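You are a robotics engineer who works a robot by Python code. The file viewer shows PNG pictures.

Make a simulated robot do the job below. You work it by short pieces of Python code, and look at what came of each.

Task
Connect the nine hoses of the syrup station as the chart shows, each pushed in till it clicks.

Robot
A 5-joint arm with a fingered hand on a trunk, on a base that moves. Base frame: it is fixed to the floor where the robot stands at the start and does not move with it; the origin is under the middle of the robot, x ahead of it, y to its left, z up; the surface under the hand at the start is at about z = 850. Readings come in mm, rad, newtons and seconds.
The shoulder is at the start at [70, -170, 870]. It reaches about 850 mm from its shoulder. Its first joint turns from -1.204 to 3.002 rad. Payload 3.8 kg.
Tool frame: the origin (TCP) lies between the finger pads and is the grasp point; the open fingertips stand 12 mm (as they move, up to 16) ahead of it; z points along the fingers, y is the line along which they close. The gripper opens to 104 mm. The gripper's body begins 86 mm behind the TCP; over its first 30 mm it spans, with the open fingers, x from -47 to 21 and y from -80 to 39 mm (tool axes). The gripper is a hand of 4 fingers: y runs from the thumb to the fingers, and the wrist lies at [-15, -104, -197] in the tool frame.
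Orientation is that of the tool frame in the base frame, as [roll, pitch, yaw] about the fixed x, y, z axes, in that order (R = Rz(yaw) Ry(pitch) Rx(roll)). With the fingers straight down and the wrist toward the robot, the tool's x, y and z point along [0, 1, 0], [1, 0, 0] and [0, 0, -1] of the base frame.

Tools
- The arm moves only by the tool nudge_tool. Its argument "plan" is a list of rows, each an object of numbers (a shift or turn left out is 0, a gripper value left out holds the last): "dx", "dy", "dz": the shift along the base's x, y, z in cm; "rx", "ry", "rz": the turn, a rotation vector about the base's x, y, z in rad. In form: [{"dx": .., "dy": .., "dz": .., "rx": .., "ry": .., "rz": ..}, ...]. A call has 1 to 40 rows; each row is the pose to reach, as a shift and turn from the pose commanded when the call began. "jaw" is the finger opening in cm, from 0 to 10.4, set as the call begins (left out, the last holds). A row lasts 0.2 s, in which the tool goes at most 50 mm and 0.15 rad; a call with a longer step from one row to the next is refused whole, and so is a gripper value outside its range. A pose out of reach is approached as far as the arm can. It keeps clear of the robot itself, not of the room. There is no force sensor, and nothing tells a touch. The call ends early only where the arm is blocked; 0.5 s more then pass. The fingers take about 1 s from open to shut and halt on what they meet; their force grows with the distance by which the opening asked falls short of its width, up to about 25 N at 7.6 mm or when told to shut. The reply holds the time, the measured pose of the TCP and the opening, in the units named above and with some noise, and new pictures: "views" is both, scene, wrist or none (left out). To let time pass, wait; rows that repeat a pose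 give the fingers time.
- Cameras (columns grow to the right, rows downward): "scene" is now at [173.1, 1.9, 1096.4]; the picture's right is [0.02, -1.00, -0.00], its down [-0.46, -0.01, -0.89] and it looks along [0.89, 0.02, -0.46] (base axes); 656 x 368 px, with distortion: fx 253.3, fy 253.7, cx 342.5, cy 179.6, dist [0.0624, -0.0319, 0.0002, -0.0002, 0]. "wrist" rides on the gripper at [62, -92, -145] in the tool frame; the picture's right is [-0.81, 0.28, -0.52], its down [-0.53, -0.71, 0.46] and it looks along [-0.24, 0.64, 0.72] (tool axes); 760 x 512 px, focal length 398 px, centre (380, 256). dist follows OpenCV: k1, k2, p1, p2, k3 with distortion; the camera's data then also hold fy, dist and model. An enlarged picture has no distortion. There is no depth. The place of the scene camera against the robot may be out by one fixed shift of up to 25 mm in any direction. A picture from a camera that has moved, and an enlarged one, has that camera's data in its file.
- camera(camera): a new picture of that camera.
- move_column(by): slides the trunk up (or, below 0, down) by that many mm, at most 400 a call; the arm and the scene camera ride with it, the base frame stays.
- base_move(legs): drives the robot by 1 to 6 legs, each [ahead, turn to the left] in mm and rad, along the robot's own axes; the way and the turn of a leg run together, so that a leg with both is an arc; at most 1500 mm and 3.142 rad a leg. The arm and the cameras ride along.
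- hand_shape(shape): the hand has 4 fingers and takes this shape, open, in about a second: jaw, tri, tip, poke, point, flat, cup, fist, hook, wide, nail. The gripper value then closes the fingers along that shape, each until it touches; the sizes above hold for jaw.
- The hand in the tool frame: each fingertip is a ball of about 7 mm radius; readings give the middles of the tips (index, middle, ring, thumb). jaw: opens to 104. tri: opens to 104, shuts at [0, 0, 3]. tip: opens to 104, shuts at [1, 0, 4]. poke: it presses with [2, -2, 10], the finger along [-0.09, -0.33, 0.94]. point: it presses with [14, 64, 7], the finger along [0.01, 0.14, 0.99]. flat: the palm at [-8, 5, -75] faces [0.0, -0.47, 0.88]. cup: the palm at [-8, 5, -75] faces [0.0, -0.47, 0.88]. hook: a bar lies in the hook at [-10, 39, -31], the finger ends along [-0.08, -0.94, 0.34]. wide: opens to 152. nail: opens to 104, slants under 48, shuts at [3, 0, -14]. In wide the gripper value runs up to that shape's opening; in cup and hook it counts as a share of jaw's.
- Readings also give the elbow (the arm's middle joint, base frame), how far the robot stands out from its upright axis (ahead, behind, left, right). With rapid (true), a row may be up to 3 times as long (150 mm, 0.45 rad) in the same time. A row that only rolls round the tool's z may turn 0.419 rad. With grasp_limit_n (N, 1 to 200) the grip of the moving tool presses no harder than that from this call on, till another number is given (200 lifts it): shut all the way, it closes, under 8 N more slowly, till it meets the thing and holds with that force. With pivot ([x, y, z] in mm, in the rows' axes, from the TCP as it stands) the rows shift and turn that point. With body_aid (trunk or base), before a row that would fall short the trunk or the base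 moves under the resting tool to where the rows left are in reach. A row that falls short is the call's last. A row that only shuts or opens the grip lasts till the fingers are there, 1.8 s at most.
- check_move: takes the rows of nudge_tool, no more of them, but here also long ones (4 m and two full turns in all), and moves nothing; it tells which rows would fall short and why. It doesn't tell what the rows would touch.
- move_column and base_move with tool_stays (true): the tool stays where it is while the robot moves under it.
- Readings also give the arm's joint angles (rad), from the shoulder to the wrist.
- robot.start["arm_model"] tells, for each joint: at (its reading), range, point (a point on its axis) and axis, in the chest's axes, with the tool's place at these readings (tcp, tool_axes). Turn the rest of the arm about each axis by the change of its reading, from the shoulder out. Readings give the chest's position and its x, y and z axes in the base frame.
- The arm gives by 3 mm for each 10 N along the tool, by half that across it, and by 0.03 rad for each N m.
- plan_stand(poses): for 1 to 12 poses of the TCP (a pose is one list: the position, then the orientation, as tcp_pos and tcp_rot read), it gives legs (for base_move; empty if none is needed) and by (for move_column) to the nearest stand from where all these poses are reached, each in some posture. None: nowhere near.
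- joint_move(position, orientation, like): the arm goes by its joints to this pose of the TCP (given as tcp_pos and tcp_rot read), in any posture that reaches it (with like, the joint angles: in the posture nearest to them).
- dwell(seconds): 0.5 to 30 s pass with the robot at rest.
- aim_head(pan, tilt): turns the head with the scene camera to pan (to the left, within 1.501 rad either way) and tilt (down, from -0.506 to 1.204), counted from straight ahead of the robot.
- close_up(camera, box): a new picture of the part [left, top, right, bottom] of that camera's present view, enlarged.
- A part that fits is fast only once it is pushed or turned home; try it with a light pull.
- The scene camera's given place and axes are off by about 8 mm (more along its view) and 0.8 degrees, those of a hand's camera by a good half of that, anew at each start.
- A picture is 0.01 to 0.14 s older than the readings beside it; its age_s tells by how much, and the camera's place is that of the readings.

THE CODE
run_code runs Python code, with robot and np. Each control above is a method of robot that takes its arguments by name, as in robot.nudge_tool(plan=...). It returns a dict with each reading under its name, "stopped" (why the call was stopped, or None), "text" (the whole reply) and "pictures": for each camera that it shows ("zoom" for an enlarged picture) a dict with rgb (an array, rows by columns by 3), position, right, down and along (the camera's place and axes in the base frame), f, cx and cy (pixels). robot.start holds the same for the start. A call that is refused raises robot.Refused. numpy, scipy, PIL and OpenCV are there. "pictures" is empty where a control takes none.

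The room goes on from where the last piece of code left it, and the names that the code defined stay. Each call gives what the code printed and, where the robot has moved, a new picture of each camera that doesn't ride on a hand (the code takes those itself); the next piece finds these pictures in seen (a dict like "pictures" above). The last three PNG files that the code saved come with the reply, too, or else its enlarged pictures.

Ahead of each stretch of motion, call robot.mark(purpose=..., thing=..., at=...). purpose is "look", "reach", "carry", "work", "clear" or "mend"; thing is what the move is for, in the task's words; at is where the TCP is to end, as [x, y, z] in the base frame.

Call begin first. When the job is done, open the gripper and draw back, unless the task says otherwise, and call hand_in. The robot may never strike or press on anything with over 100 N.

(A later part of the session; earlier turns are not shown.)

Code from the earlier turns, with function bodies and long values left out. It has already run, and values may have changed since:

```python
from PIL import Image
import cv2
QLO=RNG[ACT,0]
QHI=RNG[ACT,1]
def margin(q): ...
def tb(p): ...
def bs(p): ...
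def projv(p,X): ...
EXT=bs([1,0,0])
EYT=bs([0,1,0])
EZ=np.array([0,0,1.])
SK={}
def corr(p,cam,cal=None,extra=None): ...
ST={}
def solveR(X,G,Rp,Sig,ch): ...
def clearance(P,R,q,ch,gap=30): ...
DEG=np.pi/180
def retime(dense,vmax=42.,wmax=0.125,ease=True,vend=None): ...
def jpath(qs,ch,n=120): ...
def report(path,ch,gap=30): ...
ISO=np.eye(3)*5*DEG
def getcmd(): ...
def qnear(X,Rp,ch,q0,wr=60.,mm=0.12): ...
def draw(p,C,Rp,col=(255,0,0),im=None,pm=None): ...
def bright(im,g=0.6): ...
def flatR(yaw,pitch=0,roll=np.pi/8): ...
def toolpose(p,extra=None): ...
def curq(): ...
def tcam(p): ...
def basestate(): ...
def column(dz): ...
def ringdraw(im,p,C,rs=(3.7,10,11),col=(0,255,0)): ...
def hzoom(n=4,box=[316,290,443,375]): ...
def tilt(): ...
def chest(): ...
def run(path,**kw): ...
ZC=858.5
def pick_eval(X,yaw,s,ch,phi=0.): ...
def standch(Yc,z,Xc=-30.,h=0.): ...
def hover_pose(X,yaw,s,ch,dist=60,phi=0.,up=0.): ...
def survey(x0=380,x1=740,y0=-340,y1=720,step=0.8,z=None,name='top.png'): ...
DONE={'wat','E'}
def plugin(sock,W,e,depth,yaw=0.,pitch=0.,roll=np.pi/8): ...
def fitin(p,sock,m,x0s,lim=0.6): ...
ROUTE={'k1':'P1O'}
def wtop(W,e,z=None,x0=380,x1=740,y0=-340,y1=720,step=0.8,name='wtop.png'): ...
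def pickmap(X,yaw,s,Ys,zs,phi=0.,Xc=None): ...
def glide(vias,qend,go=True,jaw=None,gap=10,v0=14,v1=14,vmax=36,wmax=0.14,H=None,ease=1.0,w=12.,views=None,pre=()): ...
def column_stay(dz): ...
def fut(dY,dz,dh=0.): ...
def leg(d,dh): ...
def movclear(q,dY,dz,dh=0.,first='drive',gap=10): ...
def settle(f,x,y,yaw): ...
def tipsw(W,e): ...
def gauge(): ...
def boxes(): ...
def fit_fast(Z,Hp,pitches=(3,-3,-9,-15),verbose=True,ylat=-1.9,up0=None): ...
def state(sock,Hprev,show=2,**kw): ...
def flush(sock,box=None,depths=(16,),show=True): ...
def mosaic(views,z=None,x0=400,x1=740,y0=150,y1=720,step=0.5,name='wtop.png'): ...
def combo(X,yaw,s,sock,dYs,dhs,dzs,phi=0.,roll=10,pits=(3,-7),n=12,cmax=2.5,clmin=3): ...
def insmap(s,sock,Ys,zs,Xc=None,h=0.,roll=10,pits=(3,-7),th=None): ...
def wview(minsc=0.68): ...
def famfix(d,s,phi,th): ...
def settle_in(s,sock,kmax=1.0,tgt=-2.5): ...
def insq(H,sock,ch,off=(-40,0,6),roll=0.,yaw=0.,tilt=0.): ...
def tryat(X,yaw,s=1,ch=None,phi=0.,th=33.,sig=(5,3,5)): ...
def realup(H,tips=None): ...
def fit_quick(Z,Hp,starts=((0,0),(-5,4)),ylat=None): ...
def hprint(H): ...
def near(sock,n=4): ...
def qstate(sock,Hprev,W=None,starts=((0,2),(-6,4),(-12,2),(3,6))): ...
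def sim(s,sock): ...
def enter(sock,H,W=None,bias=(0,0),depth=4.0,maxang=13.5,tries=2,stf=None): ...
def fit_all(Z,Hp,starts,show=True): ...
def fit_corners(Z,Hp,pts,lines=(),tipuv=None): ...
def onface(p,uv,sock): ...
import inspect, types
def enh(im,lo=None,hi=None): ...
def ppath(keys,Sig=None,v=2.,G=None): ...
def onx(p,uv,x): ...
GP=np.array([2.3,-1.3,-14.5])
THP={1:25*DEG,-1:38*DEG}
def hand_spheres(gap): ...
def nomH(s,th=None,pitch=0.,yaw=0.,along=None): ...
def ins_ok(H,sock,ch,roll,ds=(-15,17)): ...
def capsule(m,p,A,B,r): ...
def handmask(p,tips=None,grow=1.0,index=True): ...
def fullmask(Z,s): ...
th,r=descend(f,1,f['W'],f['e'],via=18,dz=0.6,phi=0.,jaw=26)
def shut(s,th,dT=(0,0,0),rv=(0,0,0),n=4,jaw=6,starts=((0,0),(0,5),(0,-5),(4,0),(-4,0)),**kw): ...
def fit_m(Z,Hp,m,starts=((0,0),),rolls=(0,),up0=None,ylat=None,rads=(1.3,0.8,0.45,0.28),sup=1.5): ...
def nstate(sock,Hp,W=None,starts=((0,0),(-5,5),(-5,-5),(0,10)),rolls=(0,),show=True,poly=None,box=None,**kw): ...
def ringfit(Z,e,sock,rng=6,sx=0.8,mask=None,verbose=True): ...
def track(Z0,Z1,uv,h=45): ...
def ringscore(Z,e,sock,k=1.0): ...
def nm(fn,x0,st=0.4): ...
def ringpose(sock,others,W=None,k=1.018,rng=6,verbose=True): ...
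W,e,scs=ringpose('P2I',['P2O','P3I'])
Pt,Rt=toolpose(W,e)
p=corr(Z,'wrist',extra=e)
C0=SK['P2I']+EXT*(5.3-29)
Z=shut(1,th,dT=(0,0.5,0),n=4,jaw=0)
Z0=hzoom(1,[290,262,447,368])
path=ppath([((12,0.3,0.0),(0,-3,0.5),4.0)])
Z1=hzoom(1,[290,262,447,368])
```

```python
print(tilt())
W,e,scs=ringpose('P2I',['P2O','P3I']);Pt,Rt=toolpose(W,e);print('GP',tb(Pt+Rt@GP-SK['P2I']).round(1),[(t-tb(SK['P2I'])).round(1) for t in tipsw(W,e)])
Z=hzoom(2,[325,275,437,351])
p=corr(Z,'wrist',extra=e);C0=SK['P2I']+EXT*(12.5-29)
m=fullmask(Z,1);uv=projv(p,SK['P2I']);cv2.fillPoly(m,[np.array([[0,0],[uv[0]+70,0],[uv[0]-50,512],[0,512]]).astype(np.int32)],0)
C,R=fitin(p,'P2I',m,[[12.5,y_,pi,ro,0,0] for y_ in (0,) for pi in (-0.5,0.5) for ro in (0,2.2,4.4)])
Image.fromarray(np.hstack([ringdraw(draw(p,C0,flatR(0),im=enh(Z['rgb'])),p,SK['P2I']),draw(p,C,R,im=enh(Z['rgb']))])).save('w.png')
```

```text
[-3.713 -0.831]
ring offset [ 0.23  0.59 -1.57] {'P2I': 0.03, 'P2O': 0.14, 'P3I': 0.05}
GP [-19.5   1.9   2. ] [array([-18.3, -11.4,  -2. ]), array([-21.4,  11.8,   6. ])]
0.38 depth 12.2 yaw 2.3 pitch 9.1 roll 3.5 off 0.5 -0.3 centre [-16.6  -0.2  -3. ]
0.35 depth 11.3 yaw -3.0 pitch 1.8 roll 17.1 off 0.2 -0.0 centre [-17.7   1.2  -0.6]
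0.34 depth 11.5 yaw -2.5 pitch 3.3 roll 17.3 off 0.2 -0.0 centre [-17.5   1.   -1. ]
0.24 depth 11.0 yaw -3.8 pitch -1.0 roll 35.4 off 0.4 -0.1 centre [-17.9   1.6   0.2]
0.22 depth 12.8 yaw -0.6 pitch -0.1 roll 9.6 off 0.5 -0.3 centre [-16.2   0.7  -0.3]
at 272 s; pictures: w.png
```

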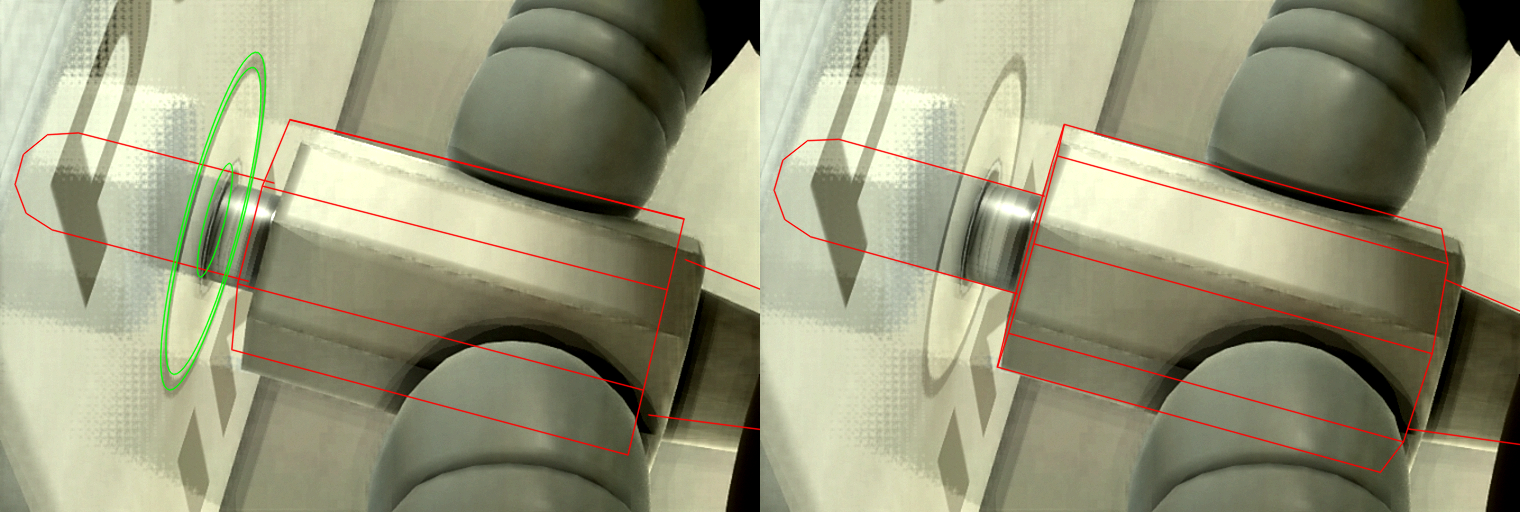

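```python
print(ST['tips']);Pc,Rc=getcmd();print('theta',np.arcsin(Rc[:,2]@EXT)/DEG,np.arcsin(ST['R'][:,2]@EXT)/DEG,clearance(Pt,Rt,curq(),chest(),14))
Z=hzoom(2,[390,270,490,350]);Image.fromarray(enh(Z['rgb'],0,120)).save('z.png')
```

```text
[[  3.   12.5 -12.9]
 [ -7.9  -1.6 -58.3]
 [-25.1  -4.2 -64.7]
 [  1.5 -11.8 -17. ]]
theta 29.49230756974897 29.72490469959093 (13.0, 'thDist', 'rack')
at 272 s; pictures: z.png
```

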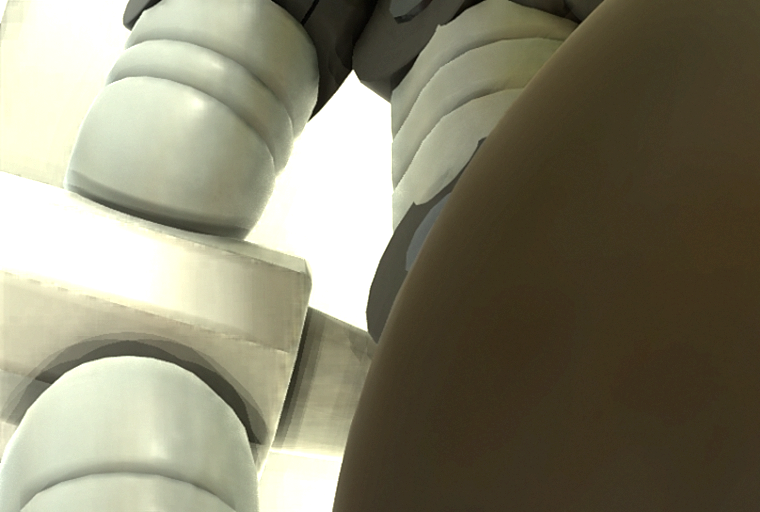

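```python
path=ppath([((-1.0,-2.2,0.3),(0,0,0),1.5),((1.0,-2.2,0.3),(0,0,0),1.5)])
r=run(path,check=False);gauge();print(tilt())
Z1=hzoom(1,[290,262,447,368]);Image.fromarray(enh(Z1['rgb'])).save('z.png')
```

```text
rows 4 u [-0.04 -0.   -0.  ] q [ 0.58  0.77  0.76 -1.61  2.68] (3.5, 'thDist', 'rack')
t 273.3 tcp [718.9 546.8 884.2] err [-5.9  2.   0.9] [-5.  3.  1.] gap 9.4 trunk+0 stopped: None
   push 19 N, side lean 0.1
tips [[3.0, 12.5, -12.9], [1.1, -13.2, -15.1]] gap 9.4
[-2.535  0.059]
at 273 s; pictures: scene, z.png
```

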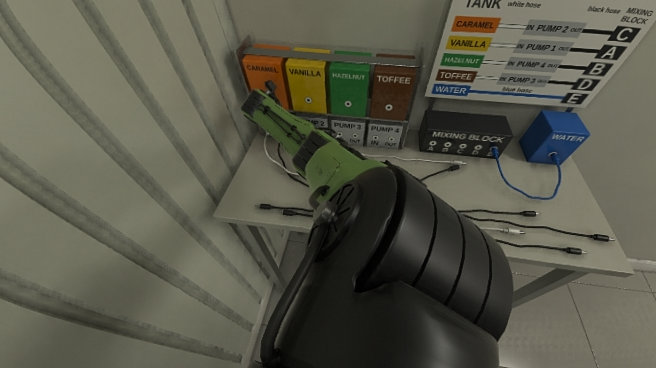

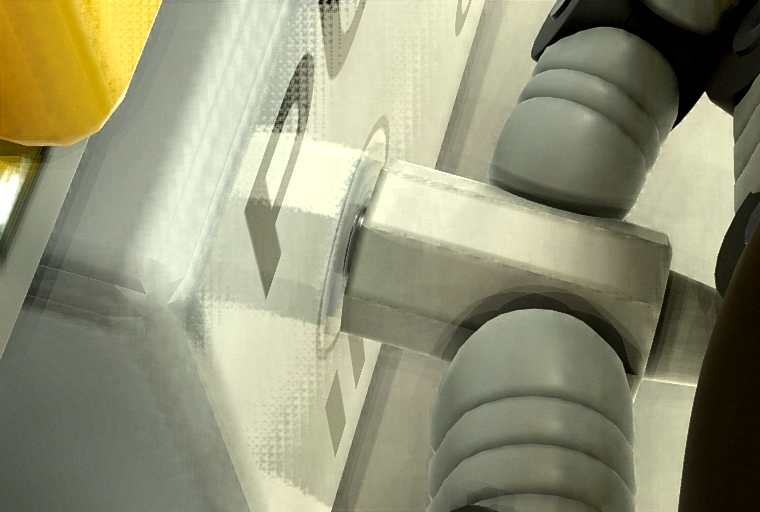

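```python
r=run(ppath([((2.2,0.3,0),(0,0,0),1.5)]),check=False)
Z0=hzoom(1,[320,280,420,347])
robot.mark(purpose='work',thing='try the white hose plug in PUMP 2 IN with a light pull',at=[float(v) for v in ST['P']-3*EXT])
r=run(ppath([((-10.5,0.6,0),(0,0,0),3.5)]),check=False);gauge()
Z1=hzoom(1,[320,280,420,347]);Image.fromarray(np.hstack([enh(Z0['rgb']),enh(Z1['rgb'])])).save('z.png')
```

```text
rows 2 u [0.05 0.   0.  ] q [ 0.59  0.77  0.75 -1.6   2.68] (1.3, 'thDist', 'rack')
t 273.8 tcp [718.4 545.9 882.7] err [-8.5  0.7 -0.6] [-9.  4. -0.] gap 9.6 trunk+0 stopped: None
   push 26 N, side lean -0.2
rows 4 u [-0.1 -0.  -0. ] q [ 0.56  0.76  0.8  -1.65  2.69] (3.9, 'thDist', 'rack')
t 274.9 tcp [718.2 545.1 883. ] err [ 1.8 -0.5 -0.3] [-1. -7.  0.] gap 9.0 trunk+0 stopped: None
   push 1 N, side lean 0.2
tips [[3.2, 11.1, -13.4], [2.0, -13.8, -17.0]] gap 9.0
at 275 s; pictures: scene, z.png
```

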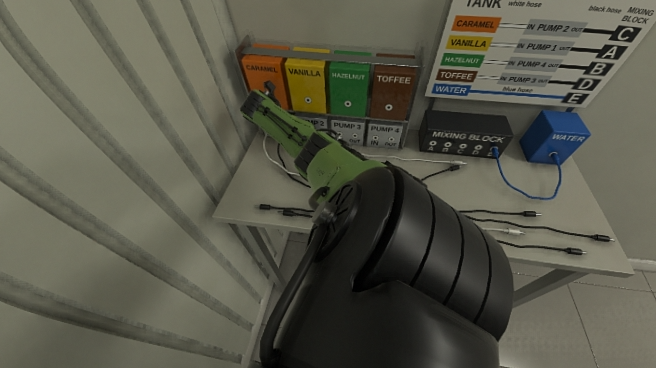

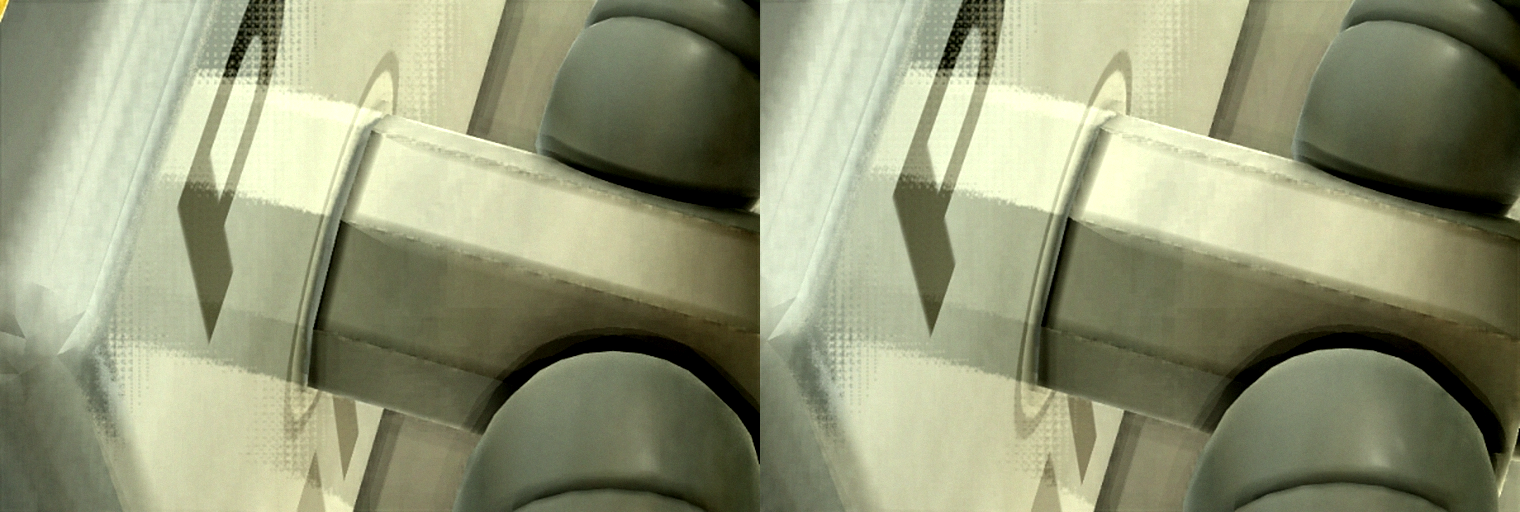

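```python
r=run(ppath([((-3.5,0,0),(0,0,0),2)]),check=False);gauge()
Z1=hzoom(1,[320,280,420,347]);Image.fromarray(enh(Z1['rgb'])).save('z.png')
```

```text
rows 2 u [-0.03 -0.   -0.  ] q [ 0.55  0.76  0.82 -1.66  2.7 ] (13.5, 'thDist', 'rack')
t 275.7 tcp [715.8 544.  882. ] err [ 2.8 -1.5 -1.3] [ 2. -6. -1.] gap 8.7 trunk+0 stopped: None
   push -6 N, side lean 0.2
tips [[3.2, 11.1, -13.4], [3.6, -13.0, -15.1]] gap 8.7
at 276 s; pictures: scene, z.png
```

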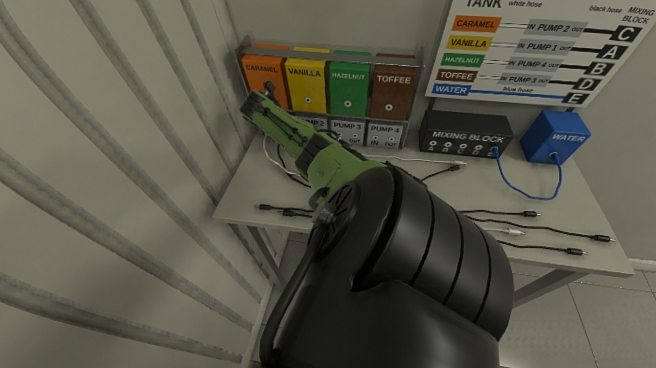

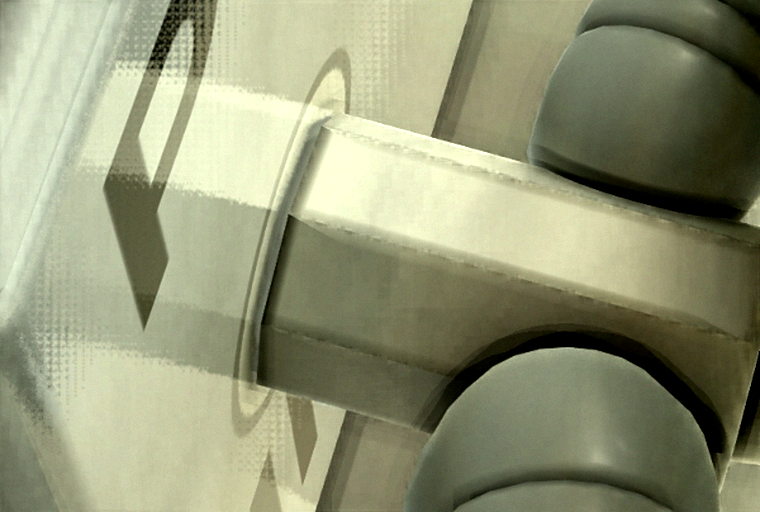

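```python
DONE.add('P2I');ROUTE['w2']='P2I'
W,e,scs=ringpose('P2O',['P3I','P3O'])
Image.fromarray(bright(W['rgb'])).save('w.png')
wtop(W,e,x0=380,x1=740,y0=-100,y1=720,step=0.7)
tiles=survey()
for s_,th_ in ((-1,35),(-1,30),(-1,40)):
    Hh=nomH(s_,th_*DEG);pW=tcam(W);print(th_,[projv(pW,Hh['C']+Hh['e']*k).round(0) for k in (-13,13,29)])
```

```text
ring offset [-2.25  2.01  1.05] {'P2O': 0.16, 'P3I': 0.03, 'P3O': -0.03}
survey rings 6 [ 0.2 -1.6 -0.5  2.9 -1.  -1. ] pixel->table: X=740-0.8*v, Y=720-0.8*u
35 [array([394., 311.]), array([414., 347.]), array([425., 365.])]
30 [array([392., 311.]), array([418., 347.]), array([431., 366.])]
40 [array([395., 311.]), array([411., 346.]), array([419., 365.])]
at 276 s; pictures: w.png, wtop.png, top.png
```

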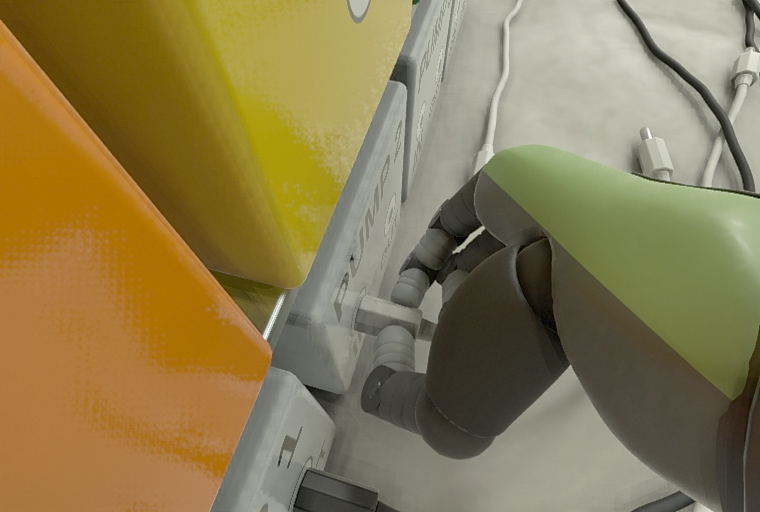

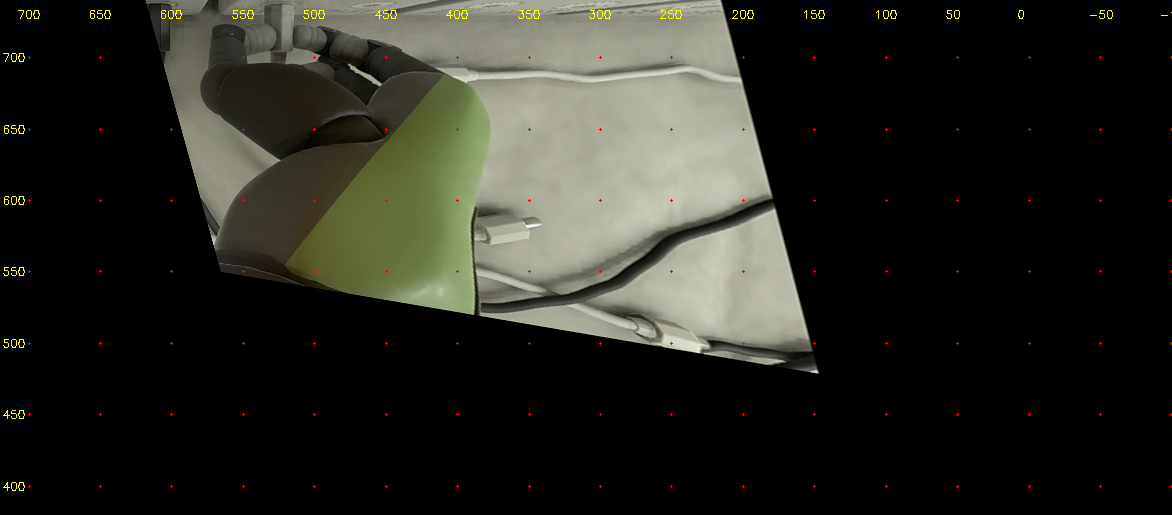

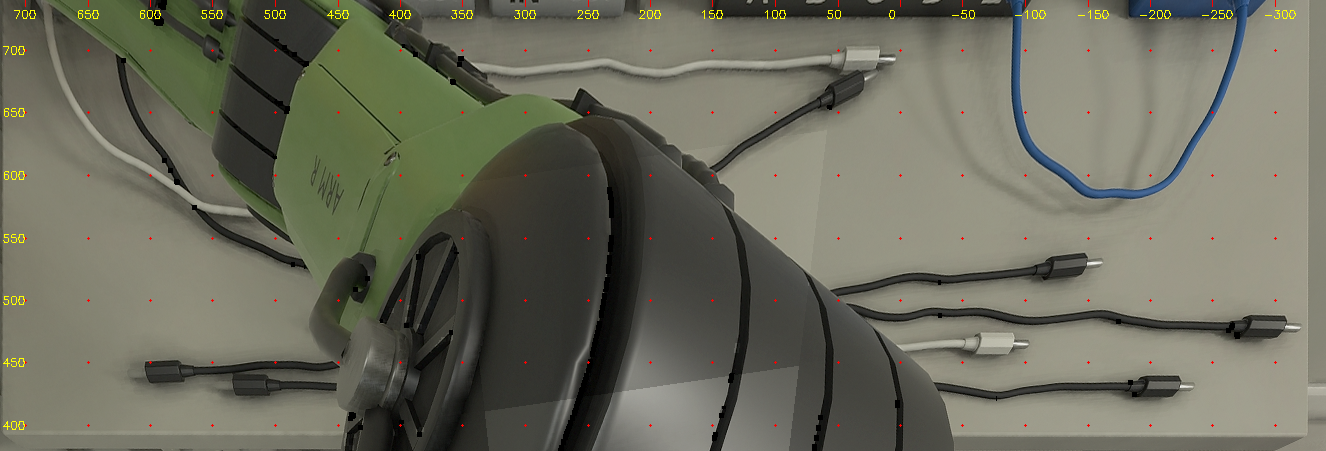

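```python
def hand_spheres(gap):
    h=min(gap,48)/2;k=np.clip((gap-10)/12,0,1)
    return np.array([[2,h+18.3,-23,8],[4,36+h*0.35,-47,9],[6,27,-85,12],[2.3,-h-33.5,-26.5,10.5],[2.3,-h-20,-21,8.5],[0,-h*0.6-44,-58,13],[0,-55,-95,22],[-8.5,2.3,-42+9*k,8.5],[-9.5,27,-39+4.3*k,9],[-25.5,0,-49+8.5*k,8.5],[-27,26,-45+4*k,9],[-13,0,-105,35],[-13,-45,-125,35],[-15,-75,-160,42],[-15,-104,-197,45],[62,-92,-145,16]],float)
def ins_ok(H,sock,ch,roll,ds=(-15,18)):
    so=[insq(H,sock,ch,(d,0,0),roll) for d in ds]
    if any(s is None for s in so):return None
    return dict(roll=round(so[-1]['u'][0]*12+roll),q3=round(float(so[-1]['q'][2]),2),m=round(float(min(margin(s['q']) for s in so)),2),cl=min(clearance(s['P'],s['R'],s['q'],ch,9.5) for s in so))
print(basestate(),chest()[0],QLO,QHI)
for th_ in (30,35):
    THP[-1]=th_*DEG;print('theta',th_,'pick w2R');pickmap([505,245],-112*DEG,-1,np.arange(-50,451,50),np.arange(1240,1485,40))
    print('caramel');insmap(-1,'car',np.arange(350,751,50),np.arange(1240,1485,40),roll=-5,pits=(0,-6))
```

```text
(np.float64(-15.688323535004734), np.float64(252.87366214111944), np.float64(-0.1688783638721878)) [  20.111  251.644 1295.3  ] [-1.152 -0.401  0.035 -2.007 -3.002] [2.967 2.566 2.513 2.007 3.002]
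theta 30 pick w2R
       -50    0   50  100  150  200  250  300  350  400  450
 1240    .    .    .    .    .    .    .    .    .    .    .
 1280    .    .    .    .    .    .    .    .    .    .    .
 1320    .    .    .    .    .    .    .    .    .    .    .
 1360    .    .    .    .    .    .    .    .    .    .    .
 1400  2.4    .    .    .    .    .    .    .    .    .    .
 1440    .  0.1  8.6    .    .    .    .    .    .    .    .
 1480    .  6.8  0.1  9.2    .    .    .    .    .    .    .
caramel
          350     400     450     500     550     600     650     700     750
 1240       .       .       .       .       .       .       .       .       .
 1280       .       .       .       .       .       .       .       .       .
 1320       .       .       .       .       .       .       .       .       .
 1360       .       .       .       .       .       .       .       .       .
 1400       .       .       .       .       .       .       .       .       .
 1440       .       .       .       .       .       .       .       .       .
 1480   6/ -7  -5/ -7       .       .       .       .       .       .       .
theta 35 pick w2R
       -50    0   50  100  150  200  250  300  350  400  450
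 1240    .    .    .    .    .    .    .    .    .    .    .
 1280    .    .    .    .    .    .    .    .    .    .    .
 1320    .    .    .    .    .    .    .    .    .    .    .
 1360    .    .    .    .    .    .    .    .    .    .    .
 1400  7.7    .    .    .    .    .    .    .    .    .    .
 1440    .  2.1  2.6    .    .    .    .    .    .    .    .
 1480    .    .  0.8  3.0    .    .    .    .    .    .    .
caramel
          350     400     450     500     550     600     650     700     750
 1240       .       .       .       .       .       .       .       .       .
 1280       .       .       .       .       .       .       .       .       .
 1320       .       .       .       .       .       .       .       .       .
 1360       .       .       .       .       .       .       .       .       .
 1400       .       .       .       .       .       .       .       .       .
 1440       .       .       .       .       .       .       .       .       .
 1480   1/ -3  -9/ -3       .       .       .       .       .       .       .
at 276 s; pictures: none, as the robot has not moved
```

```python
def insscan(s,sock,Xcs,Ys,zs,hs,th=35,roll=0,pits=(0,-5),n=12,show=True,mm=0.06):
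    out=[]
    for h in hs:
      for Xc in Xcs:
        for y in Ys:
          for z in zs:
            ch=standch(y,z,Xc,h*DEG);b=[ins_ok(nomH(s,th*DEG,pitch=p_),sock,ch,roll) for p_ in pits]
            if None in b or min(x['m'] for x in b)<mm or min(x['q3'] for x in b)<0.35:continue
            out.append((((b[0]['roll']-roll)/12)**2+max(0,0.2-min(x['m'] for x in b))**2*60,h,Xc,y,z,b))
    out.sort(key=lambda t:t[0])
    if show:
        for c,h,Xc,y,z,b in out[:n]:print('%.1f h %d X %d Y %d z %d'%(c,h,Xc,y,z),[(x['roll'],x['q3'],x['m'],x['cl']) for x in b])
    return out
o=insscan(-1,'car',[-16,-50],np.arange(200,451,50),[1420,1450,1480],[-30,-20,-10,0,10,20],n=25)
q=insq(nomH(-1,35*DEG),'car',standch(380,1480,-16),(18,0,0),-5);print(q['q'].round(2))
print(robot.start['text'][:1500])
```

```text
0.0 h -10 X -16 Y 450 z 1480 [(-1, 1.18, 0.37, (0.6, 'ringPIP', 'rack')), (4, 1.09, 0.37, (-3.0, 'ringPIP', 'rack'))]
0.0 h -10 X -50 Y 450 z 1450 [(1, 1.07, 0.27, (0.6, 'ringPIP', 'rack')), (8, 0.95, 0.28, (-3.0, 'ringPIP', 'rack'))]
0.0 h 0 X -16 Y 350 z 1480 [(1, 1.04, 0.43, (0.6, 'ringPIP', 'rack')), (6, 0.96, 0.42, (-3.0, 'ringPIP', 'rack'))]
0.0 h 0 X -50 Y 400 z 1480 [(-1, 0.87, 0.32, (0.6, 'ringPIP', 'rack')), (6, 0.72, 0.34, (-3.0, 'ringPIP', 'rack'))]
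0.0 h 10 X -16 Y 250 z 1450 [(2, 0.92, 0.32, (0.6, 'ringPIP', 'rack')), (6, 0.83, 0.33, (-3.0, 'ringPIP', 'rack'))]
0.0 h 20 X -16 Y 200 z 1450 [(2, 0.66, 0.24, (0.6, 'ringPIP', 'rack')), (7, 0.52, 0.27, (-3.0, 'ringPIP', 'rack'))]
0.0 h 10 X -50 Y 300 z 1450 [(-1, 0.77, 0.18, (0.6, 'ringPIP', 'rack')), (5, 0.63, 0.22, (-3.0, 'ringPIP', 'rack'))]
0.1 h 10 X -16 Y 300 z 1480 [(-3, 0.91, 0.27, (0.6, 'ringPIP', 'rack')), (1, 0.83, 0.27, (-3.0, 'ringPIP', 'rack'))]
0.1 h 20 X -16 Y 250 z 1480 [(-3, 0.67, 0.21, (0.6, 'ringPIP', 'rack')), (2, 0.53, 0.23, (-3.0, 'ringPIP', 'rack'))]
0.1 h -10 X -16 Y 400 z 1450 [(4, 1.22, 0.44, (0.6, 'ringPIP', 'rack')), (9, 1.14, 0.43, (-3.0, 'ringPIP', 'rack'))]
0.1 h 0 X -50 Y 350 z 1450 [(4, 0.92, 0.35, (0.6, 'ringPIP', 'rack')), (10, 0.8, 0.37, (-3.0, 'ringPIP', 'rack'))]
0.1 h 10 X -50 Y 350 z 1480 [(-4, 0.72, 0.19, (0.6, 'ringPIP', 'rack')), (3, 0.55, 0.23, (-3.0, 'ringPIP', 'rack'))]
0.2 h 10 X -50 Y 250 z 1420 [(5, 0.76, 0.22, (0.6, 'ringPIP', 'rack')), (11, 0.63, 0.28, (-3.0, 'ringPIP', 'rack'))]
0.3 h -10 X -50 Y 400 z 1420 [(7, 1.11, 0.33, (0.6, 'ringPIP', 'rack')), (13, 1.01, 0.35, (-3.0, 'ringPIP', 'rack'))]
0.3 h 0 X -16 Y 300 z 1450 [(7, 1.06, 0.52, (0.6, 'ringPIP', 'rack')), (11, 0.98, 0.51, (-3.0, 'ringPIP', 'rack'))]
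0.3 h 10 X -16 Y 250 z 1480 [(7, 0.76, 0.55, (0.6, 'ringPIP', 'rack')), (12, 0.62, 0.56, (-3.0, 'ringPIP', 'rack'))]
0.6 h 10 X -16 Y 200 z 1420 [(9, 0.89, 0.45, (0.6, 'ringPIP', 'rack')), (13, 0.8, 0.46, (-3.0, 'ringPIP', 'rack'))]
0.7 h -10 X -16 Y 400 z 1480 [(10, 1.08, 0.6, (0.6, 'ringPIP', 'rack')), (17, 0.96, 0.61, (-3.0, 'ringPIP', 'rack'))]
0.7 h 0 X -50 Y 300 z 1420 [(10, 0.93, 0.46, (0.6, 'ringPIP', 'rack')), (16, 0.81, 0.48, (-3.0, 'ringPIP', 'rack'))]
0.8 h 0 X -16 Y 300 z 1480 [(11, 0.91, 0.67, (0.6, 'ringPIP', 'rack')), (17, 0.78, 0.68, (-3.0, 'ringPIP', 'rack'))]
0.9 h 0 X -16 Y 400 z 1480 [(-9, 1.13, 0.14, (0.6, 'ringPIP', 'rack')), (-5, 1.06, 0.12, (-3.0, 'ringPIP', 'rack'))]
1.0 h -10 X -16 Y 350 z 1420 [(12, 1.23, 0.57, (0.6, 'ringPIP', 'rack')), (16, 1.15, 0.56, (-3.0, 'ringPIP', 'rack'))]
1.2 h -20 X -16 Y 450 z 1420 [(13, 1.31, 0.54, (0.6, 'ringPIP', 'rack')), (19, 1.21, 0.53, (-3.0, 'ringPIP', 'rack'))]
1.2 h 10 X -16 Y 200 z 1450 [(13, 0.73, 0.66, (0.6, 'ringPIP', 'rack')), (19, 0.57, 0.54, (-3.0, 'ringPIP', 'rack'))]
1.4 h -10 X -50 Y 400 z 1450 [(14, 0.95, 0.58, (0.6, 'ringPIP', 'rack')), (25, 0.73, 0.61, (-3.0, 'ringPIP', 'rack'))]
[-0.74  1.25  1.1  -0.04  0.81]
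time_s: 0.0
tcp_pos: [596.7, -50.4, 1120.9]
tcp_rot: [-3.139, 0.0, 1.571]
finger_gap: 103.6
shape: jaw
fingertips: [[5.9, 57.8, 3.4], [-11.6, 58.4, 4.3], [-28.2, 59.2, 0.2], [-0.6, -58.4, 1.4]]
joint angles: [2.217, -0.171, 0.0, 0.367, 0.0, -1.937, 0.171]
elbow: [321.6, -111.9, 1094.9]
trunk travel left (down, up): [-323.0, 617.0]
robot x, y, heading: [0.0, 1.7, -0.002]
stands out: [672.0, 272.0, 309.0, 309.0]
chest position: [0.9, 1.0, 869.6]
chest axes: [[1.0, 0.0, 0.0], [0.0, 1.0, 0.0001], [0.0, -0.0001, 1.0]]
head pan, tilt: [0.017, 0.475]
at 276 s; pictures: none, as the robot has not moved
```

```python
print('mid DIP closed',onx(tcam(Z),(425,235),-8+7).round(1))
def release(dist=50,back=20,jaw=26,relief=2.5,qend=None,vias=(),go=True,lat=0.):
    ch=chest();Pc,Rc=getcmd();q0=curq();h=solveR(Pc+Rc@GP+relief*EXT,GP,Rc,ISO,ch);X0=h['X'];ks=[]
    for k in (0.4,1.0):ks.append(qnear(X0-Rc[:,2]*dist*k-EXT*back*k+EYT*lat*k,Rc,ch,q0,wr=150,mm=0.03)['q'])
    dense=jpath([h['q']]+ks+list(vias)+([qend] if qend is not None else []),ch,n=160);P0=dense[0]['P']
    for d_ in dense:d_['v']=np.clip(np.linalg.norm(d_['P']-P0)*0.6+10,10,42)
    path=[h,h]+retime(dense,wmax=0.14);report(path[4:],ch,jaw)
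    if go:return run(path,jaw=jaw)
    print(' '.join(str(tb(s['P']+s['R']@GP).round(0).astype(int)) for s in path[::2]))
robot.mark(purpose='clear',thing='white hose plug in PUMP 2 IN',at=[float(v) for v in ST['P']-40*EXT+45*EZ])
r=release();print(ST['tips'])
THP[-1]=33*DEG
print(movclear(curq(),-215,170,9.7*DEG,first='column',gap=26))
for dY in (-190,-215,-240):
    for dz in (150,170,185):print(dY,dz,pick_eval([505,245],-112*DEG,-1,fut(dY,dz,9.7*DEG)))
ch=fut(-215,170,9.7*DEG);print(tb(ch[0]))
```

```text
mid DIP closed [ -1.   -4.  -42.2]
rows 2 min clear (35.8, 'midKn', 'bootP2I') min margin 0.06
t 277.4 tcp [671.  539.3 923.3] err [-1.4 -1.3 -1.9] [-2. -0.  3.] gap 27.1 trunk+0 stopped: None
   push -0 N, side lean -0.1
[[  2.1  21.4 -14.2]
 [ -8.3  -3.9 -48.1]
 [-24.9  -6.6 -53.9]
 [  2.2 -21.5 -15.1]]
(44.7, 'idxDIP', 'bootP2I')
-190 150 {'cost': np.float64(5.79307378756323), 'th': np.float64(39.2), 'dev': array([-6.2,  1.1,  0.7]), 'q': array([ 0.06,  0.6 ,  0.87, -1.68,  1.43]), 'cl': (3.9, 'thDist', 'table')}
-190 170 {'cost': np.float64(1.4221577415998448), 'th': np.float64(36.0), 'dev': array([-3. ,  0.6,  0.4]), 'q': array([ 0.07,  0.59,  0.8 , -1.58,  1.47]), 'cl': (4.4, 'thDist', 'table')}
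-190 185 {'cost': np.float64(0.04770405268483253), 'th': np.float64(33.5), 'dev': array([-0.5,  0.1,  0.1]), 'q': array([ 0.08,  0.57,  0.75, -1.5 ,  1.5 ]), 'cl': (4.9, 'thDist', 'table')}
-215 150 {'cost': np.float64(0.9677593202532317), 'th': np.float64(35.5), 'dev': array([-2.5,  0.5,  0.3]), 'q': array([ 0.1 ,  0.6 ,  0.85, -1.65,  1.45]), 'cl': (4.5, 'thDist', 'table')}
-215 170 {'cost': np.float64(0.046865792122492186), 'th': np.float64(32.5), 'dev': array([ 0.5, -0.1, -0.1]), 'q': array([ 0.11,  0.58,  0.78, -1.55,  1.49]), 'cl': (5.0, 'thDist', 'table')}
-215 185 {'cost': np.float64(1.4292398591807698), 'th': np.float64(30.0), 'dev': array([ 3. , -0.6, -0.4]), 'q': array([ 0.12,  0.57,  0.73, -1.47,  1.52]), 'cl': (5.5, 'thDist', 'table')}
-240 150 {'cost': np.float64(0.2544243643093964), 'th': np.float64(31.7), 'dev': array([ 1.3, -0.3, -0.1]), 'q': array([ 0.15,  0.6 ,  0.83, -1.61,  1.48]), 'cl': (5.2, 'thDist', 'table')}
-240 170 {'cost': np.float64(2.907972470760389), 'th': np.float64(28.7), 'dev': array([ 4.2, -0.9, -0.5]), 'q': array([ 0.16,  0.58,  0.76, -1.51,  1.51]), 'cl': (5.7, 'thDist', 'table')}
-240 185 {'cost': np.float64(7.267041507313041), 'th': np.float64(26.4), 'dev': array([ 6.6, -1.5, -0.8]), 'q': array([ 0.17,  0.57,  0.7 , -1.43,  1.54]), 'cl': (6.2, 'thDist', 'table')}
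[ -36.13    37.848 1464.4  ]
at 277 s; pictures: scene
```

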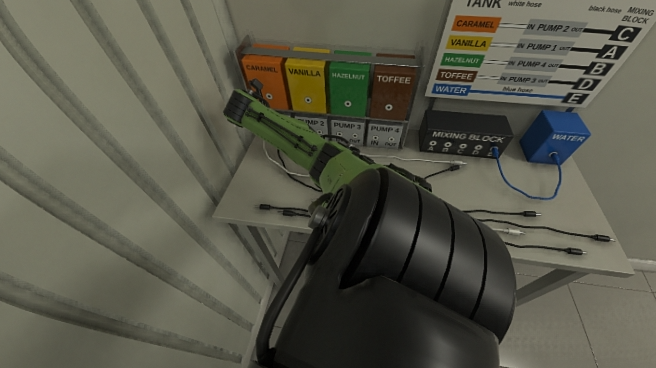

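```python
robot.mark(purpose='reach',thing='free plug of the white hose from PUMP 2 IN',at=[float(v) for v in bs([505,245,ZC+12])])
column(165)
W,e=wview(0.65);Image.fromarray(bright(W['rgb'])).save('w.png')
wtop(W,e,x0=380,x1=740,y0=-100,y1=720,step=0.6)
```

```text
t 279.8 chest z 1460.2 tcp [ 670.5  538.9 1086.3] tcp-cmd (array([-0.9, -1.1, -3. ]), array([-1.,  3.,  3.])) None
W103  van:0.83(1.6,-2.4) haz:0.83(1.0,-1.8) tof:0.76(1.8,-1.2) P2O:0.66(1.4,-4.0)
W103 rings 4 extra [-1.9 -0.7 -1.9  0.3 -1.8  0.2] cost 2.8
at 280 s; pictures: scene, w.png, wtop.png
```

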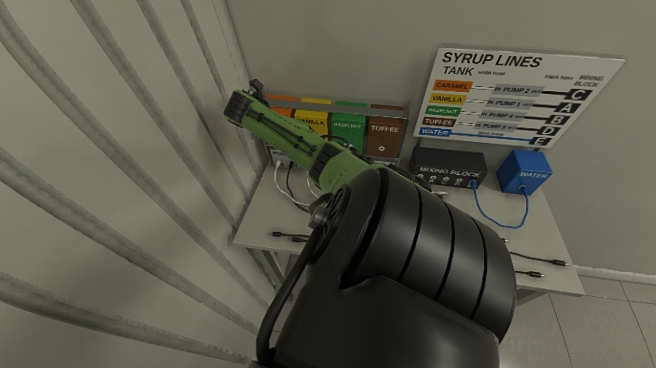

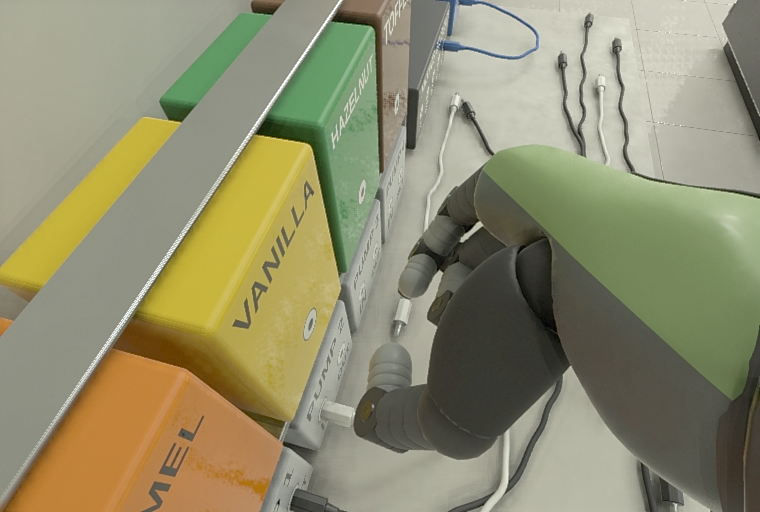

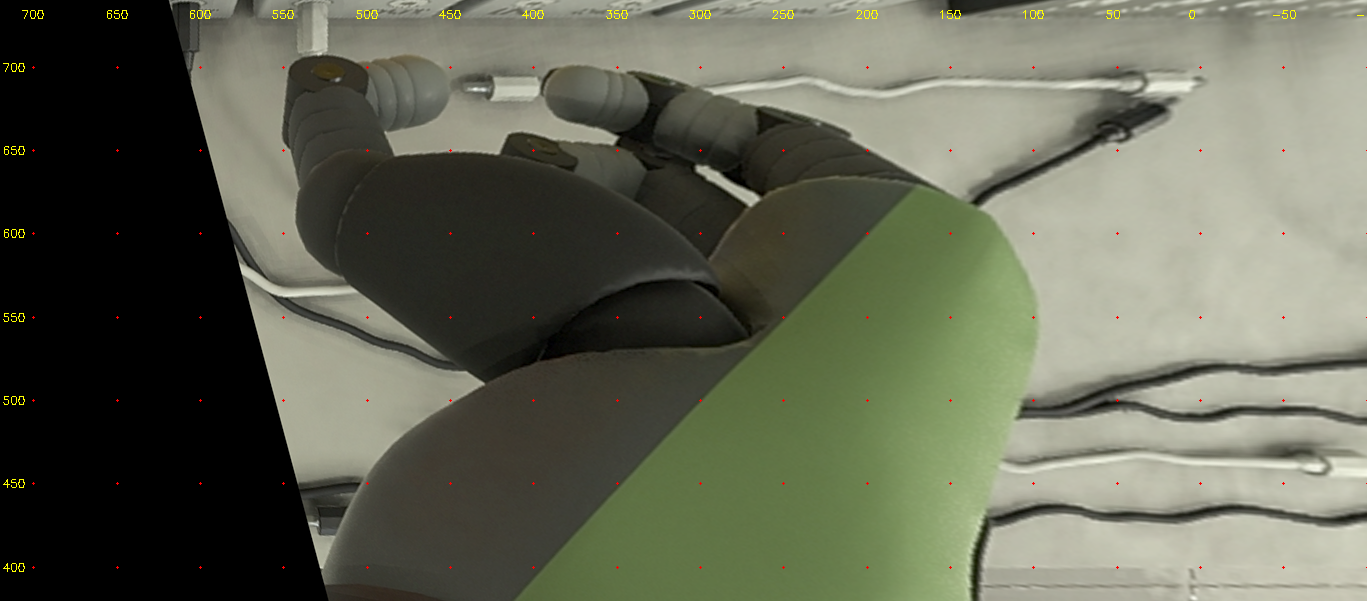

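```python
print(movclear(curq(),-215,0,9.7*DEG,gap=26))
leg(-215,9.7*DEG)
W,e=wview(0.65);Image.fromarray(bright(W['rgb'])).save('w.png')
wtop(W,e,x0=380,x1=740,y0=-100,y1=720,step=0.6);tiles=survey()
```

```text
(56.8, 'thDist', 'rack')
t 282.1 base [-36.912  42.71   -0.002] tcp [ 593.8  444.3 1086.6] tcp-cmd (array([ 0.8,  0.5, -1.4]), array([-3., -2.,  2.])) gap 27.1 None
W104  van:0.82(2.8,-0.2) haz:0.80(2.2,0.2) tof:0.82(2.0,1.0) P2O:0.81(2.4,-0.8) P3I:0.82(2.0,-0.4) P3O:0.81(2.0,0.0) P4I:0.80(1.8,0.4) P4O:0.81(1.8,0.8) A:0.85(2.6,2.0) B:0.82(3.0,2.2) C:0.80(3.4,2.6) D:0.75(3.6,2.8)
W104 rings 12 extra [ 1.3 -0.7 -2.7  0.5 -2.6 -1.3] cost 4.8
survey rings 9 [ 0.1 -2.  -1.6  2.5 -1.  -1.5] pixel->table: X=740-0.8*v, Y=720-0.8*u
at 282 s; pictures: scene, w.png, wtop.png, top.png
```

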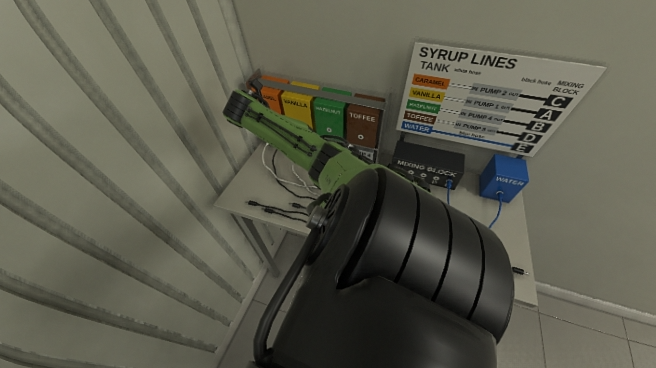

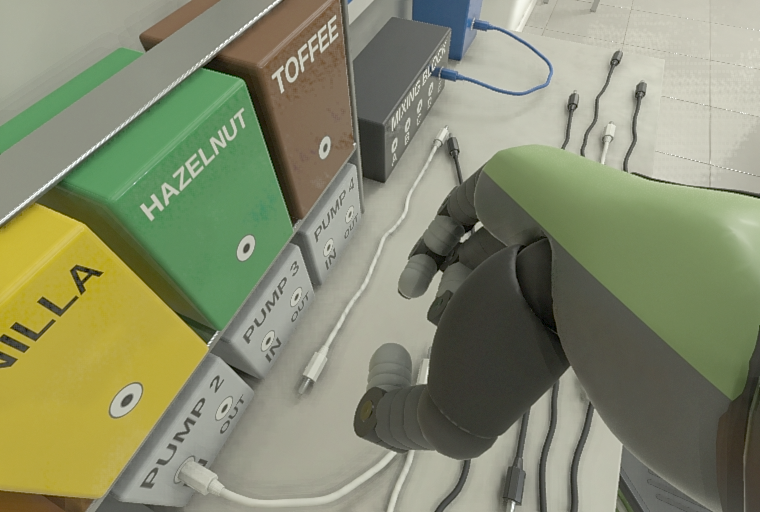

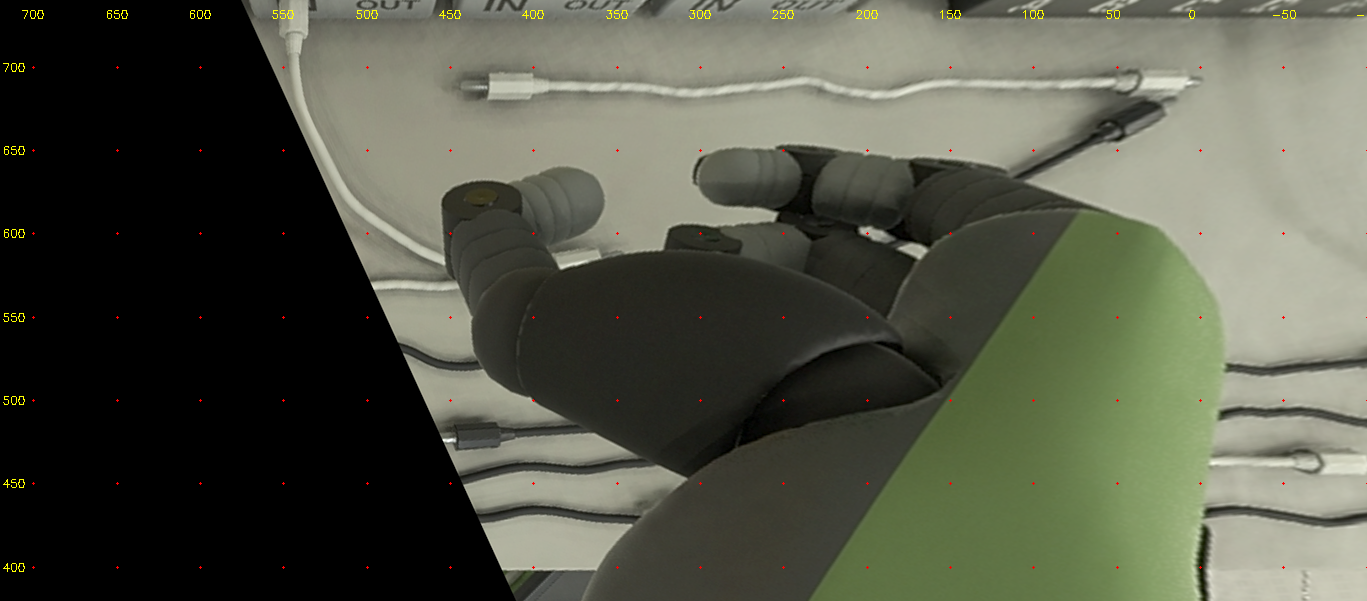

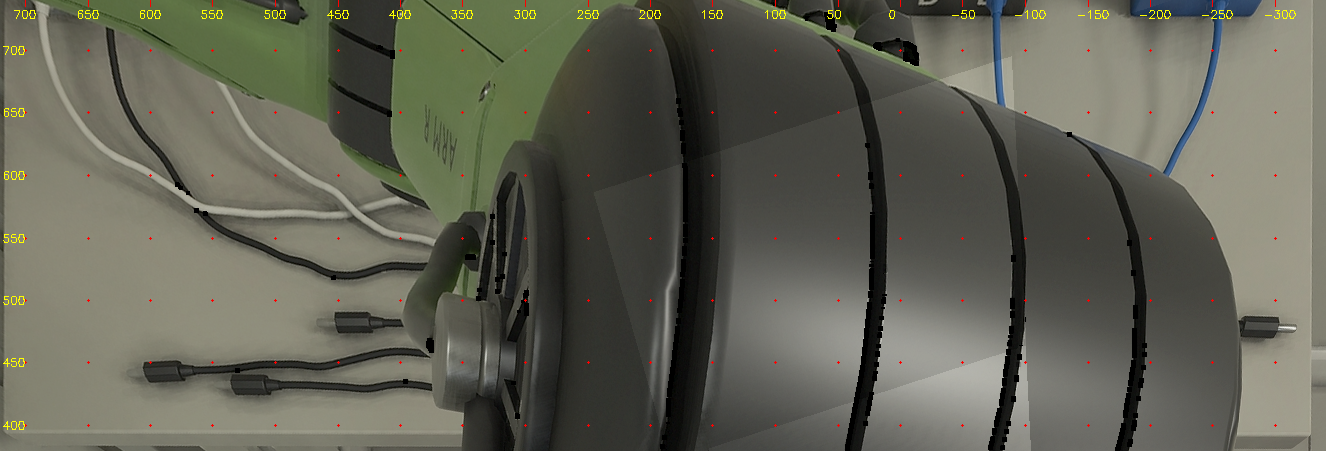

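```python
THING='white hose plug from PUMP 2 IN to CARAMEL'
X=np.array([505,245.]);yaw=-112*DEG
print(pick_eval(X,yaw,-1,chest()))
hv,fin=hover_pose(X,yaw,-1,chest(),dist=0,up=75)
print(hv['q'].round(2),curq().round(2),hv['u'])
robot.mark(purpose='reach',thing=THING,at=[float(v) for v in hv['P']])
r=glide([],hv['q'],gap=26,v0=20,v1=16,vmax=40,views='wrist')
W=r['pictures']['wrist'];W,e=wview(0.65);Image.fromarray(bright(W['rgb'])).save('w.png')
wtop(W,e,x0=400,x1=700,y0=100,y1=550,step=0.4)
```

```text
{'cost': np.float64(0.1549534807179361), 'th': np.float64(34.0), 'dev': array([-1. ,  0.2,  0.1]), 'q': array([ 0.11,  0.59,  0.79, -1.58,  1.47]), 'cl': (4.8, 'thDist', 'table')}
[ 0.08  0.66  1.   -1.91  1.32] [ 0.43  0.77  1.16 -1.95  2.75] [-3.877  1.792  0.572]
rows 14 min clear (78.3, 'thDist', 'table') min margin 0.05
t 285.6 tcp [504.6 237.4 923.3] err [ 0.2 -1.5 -1.6] [ 1. -1. -0.] gap 27.1 trunk+0 stopped: None
   push 0 N, side lean 0.2
W106  A:0.82(2.8,-0.2) B:0.82(2.8,-0.2) C:0.81(3.0,-0.2)
W106 rings 3 extra [-0.1 -0.9 -1.6 -1.  -0.5  0.4] cost 1.0
at 286 s; pictures: scene, w.png, wtop.png
```

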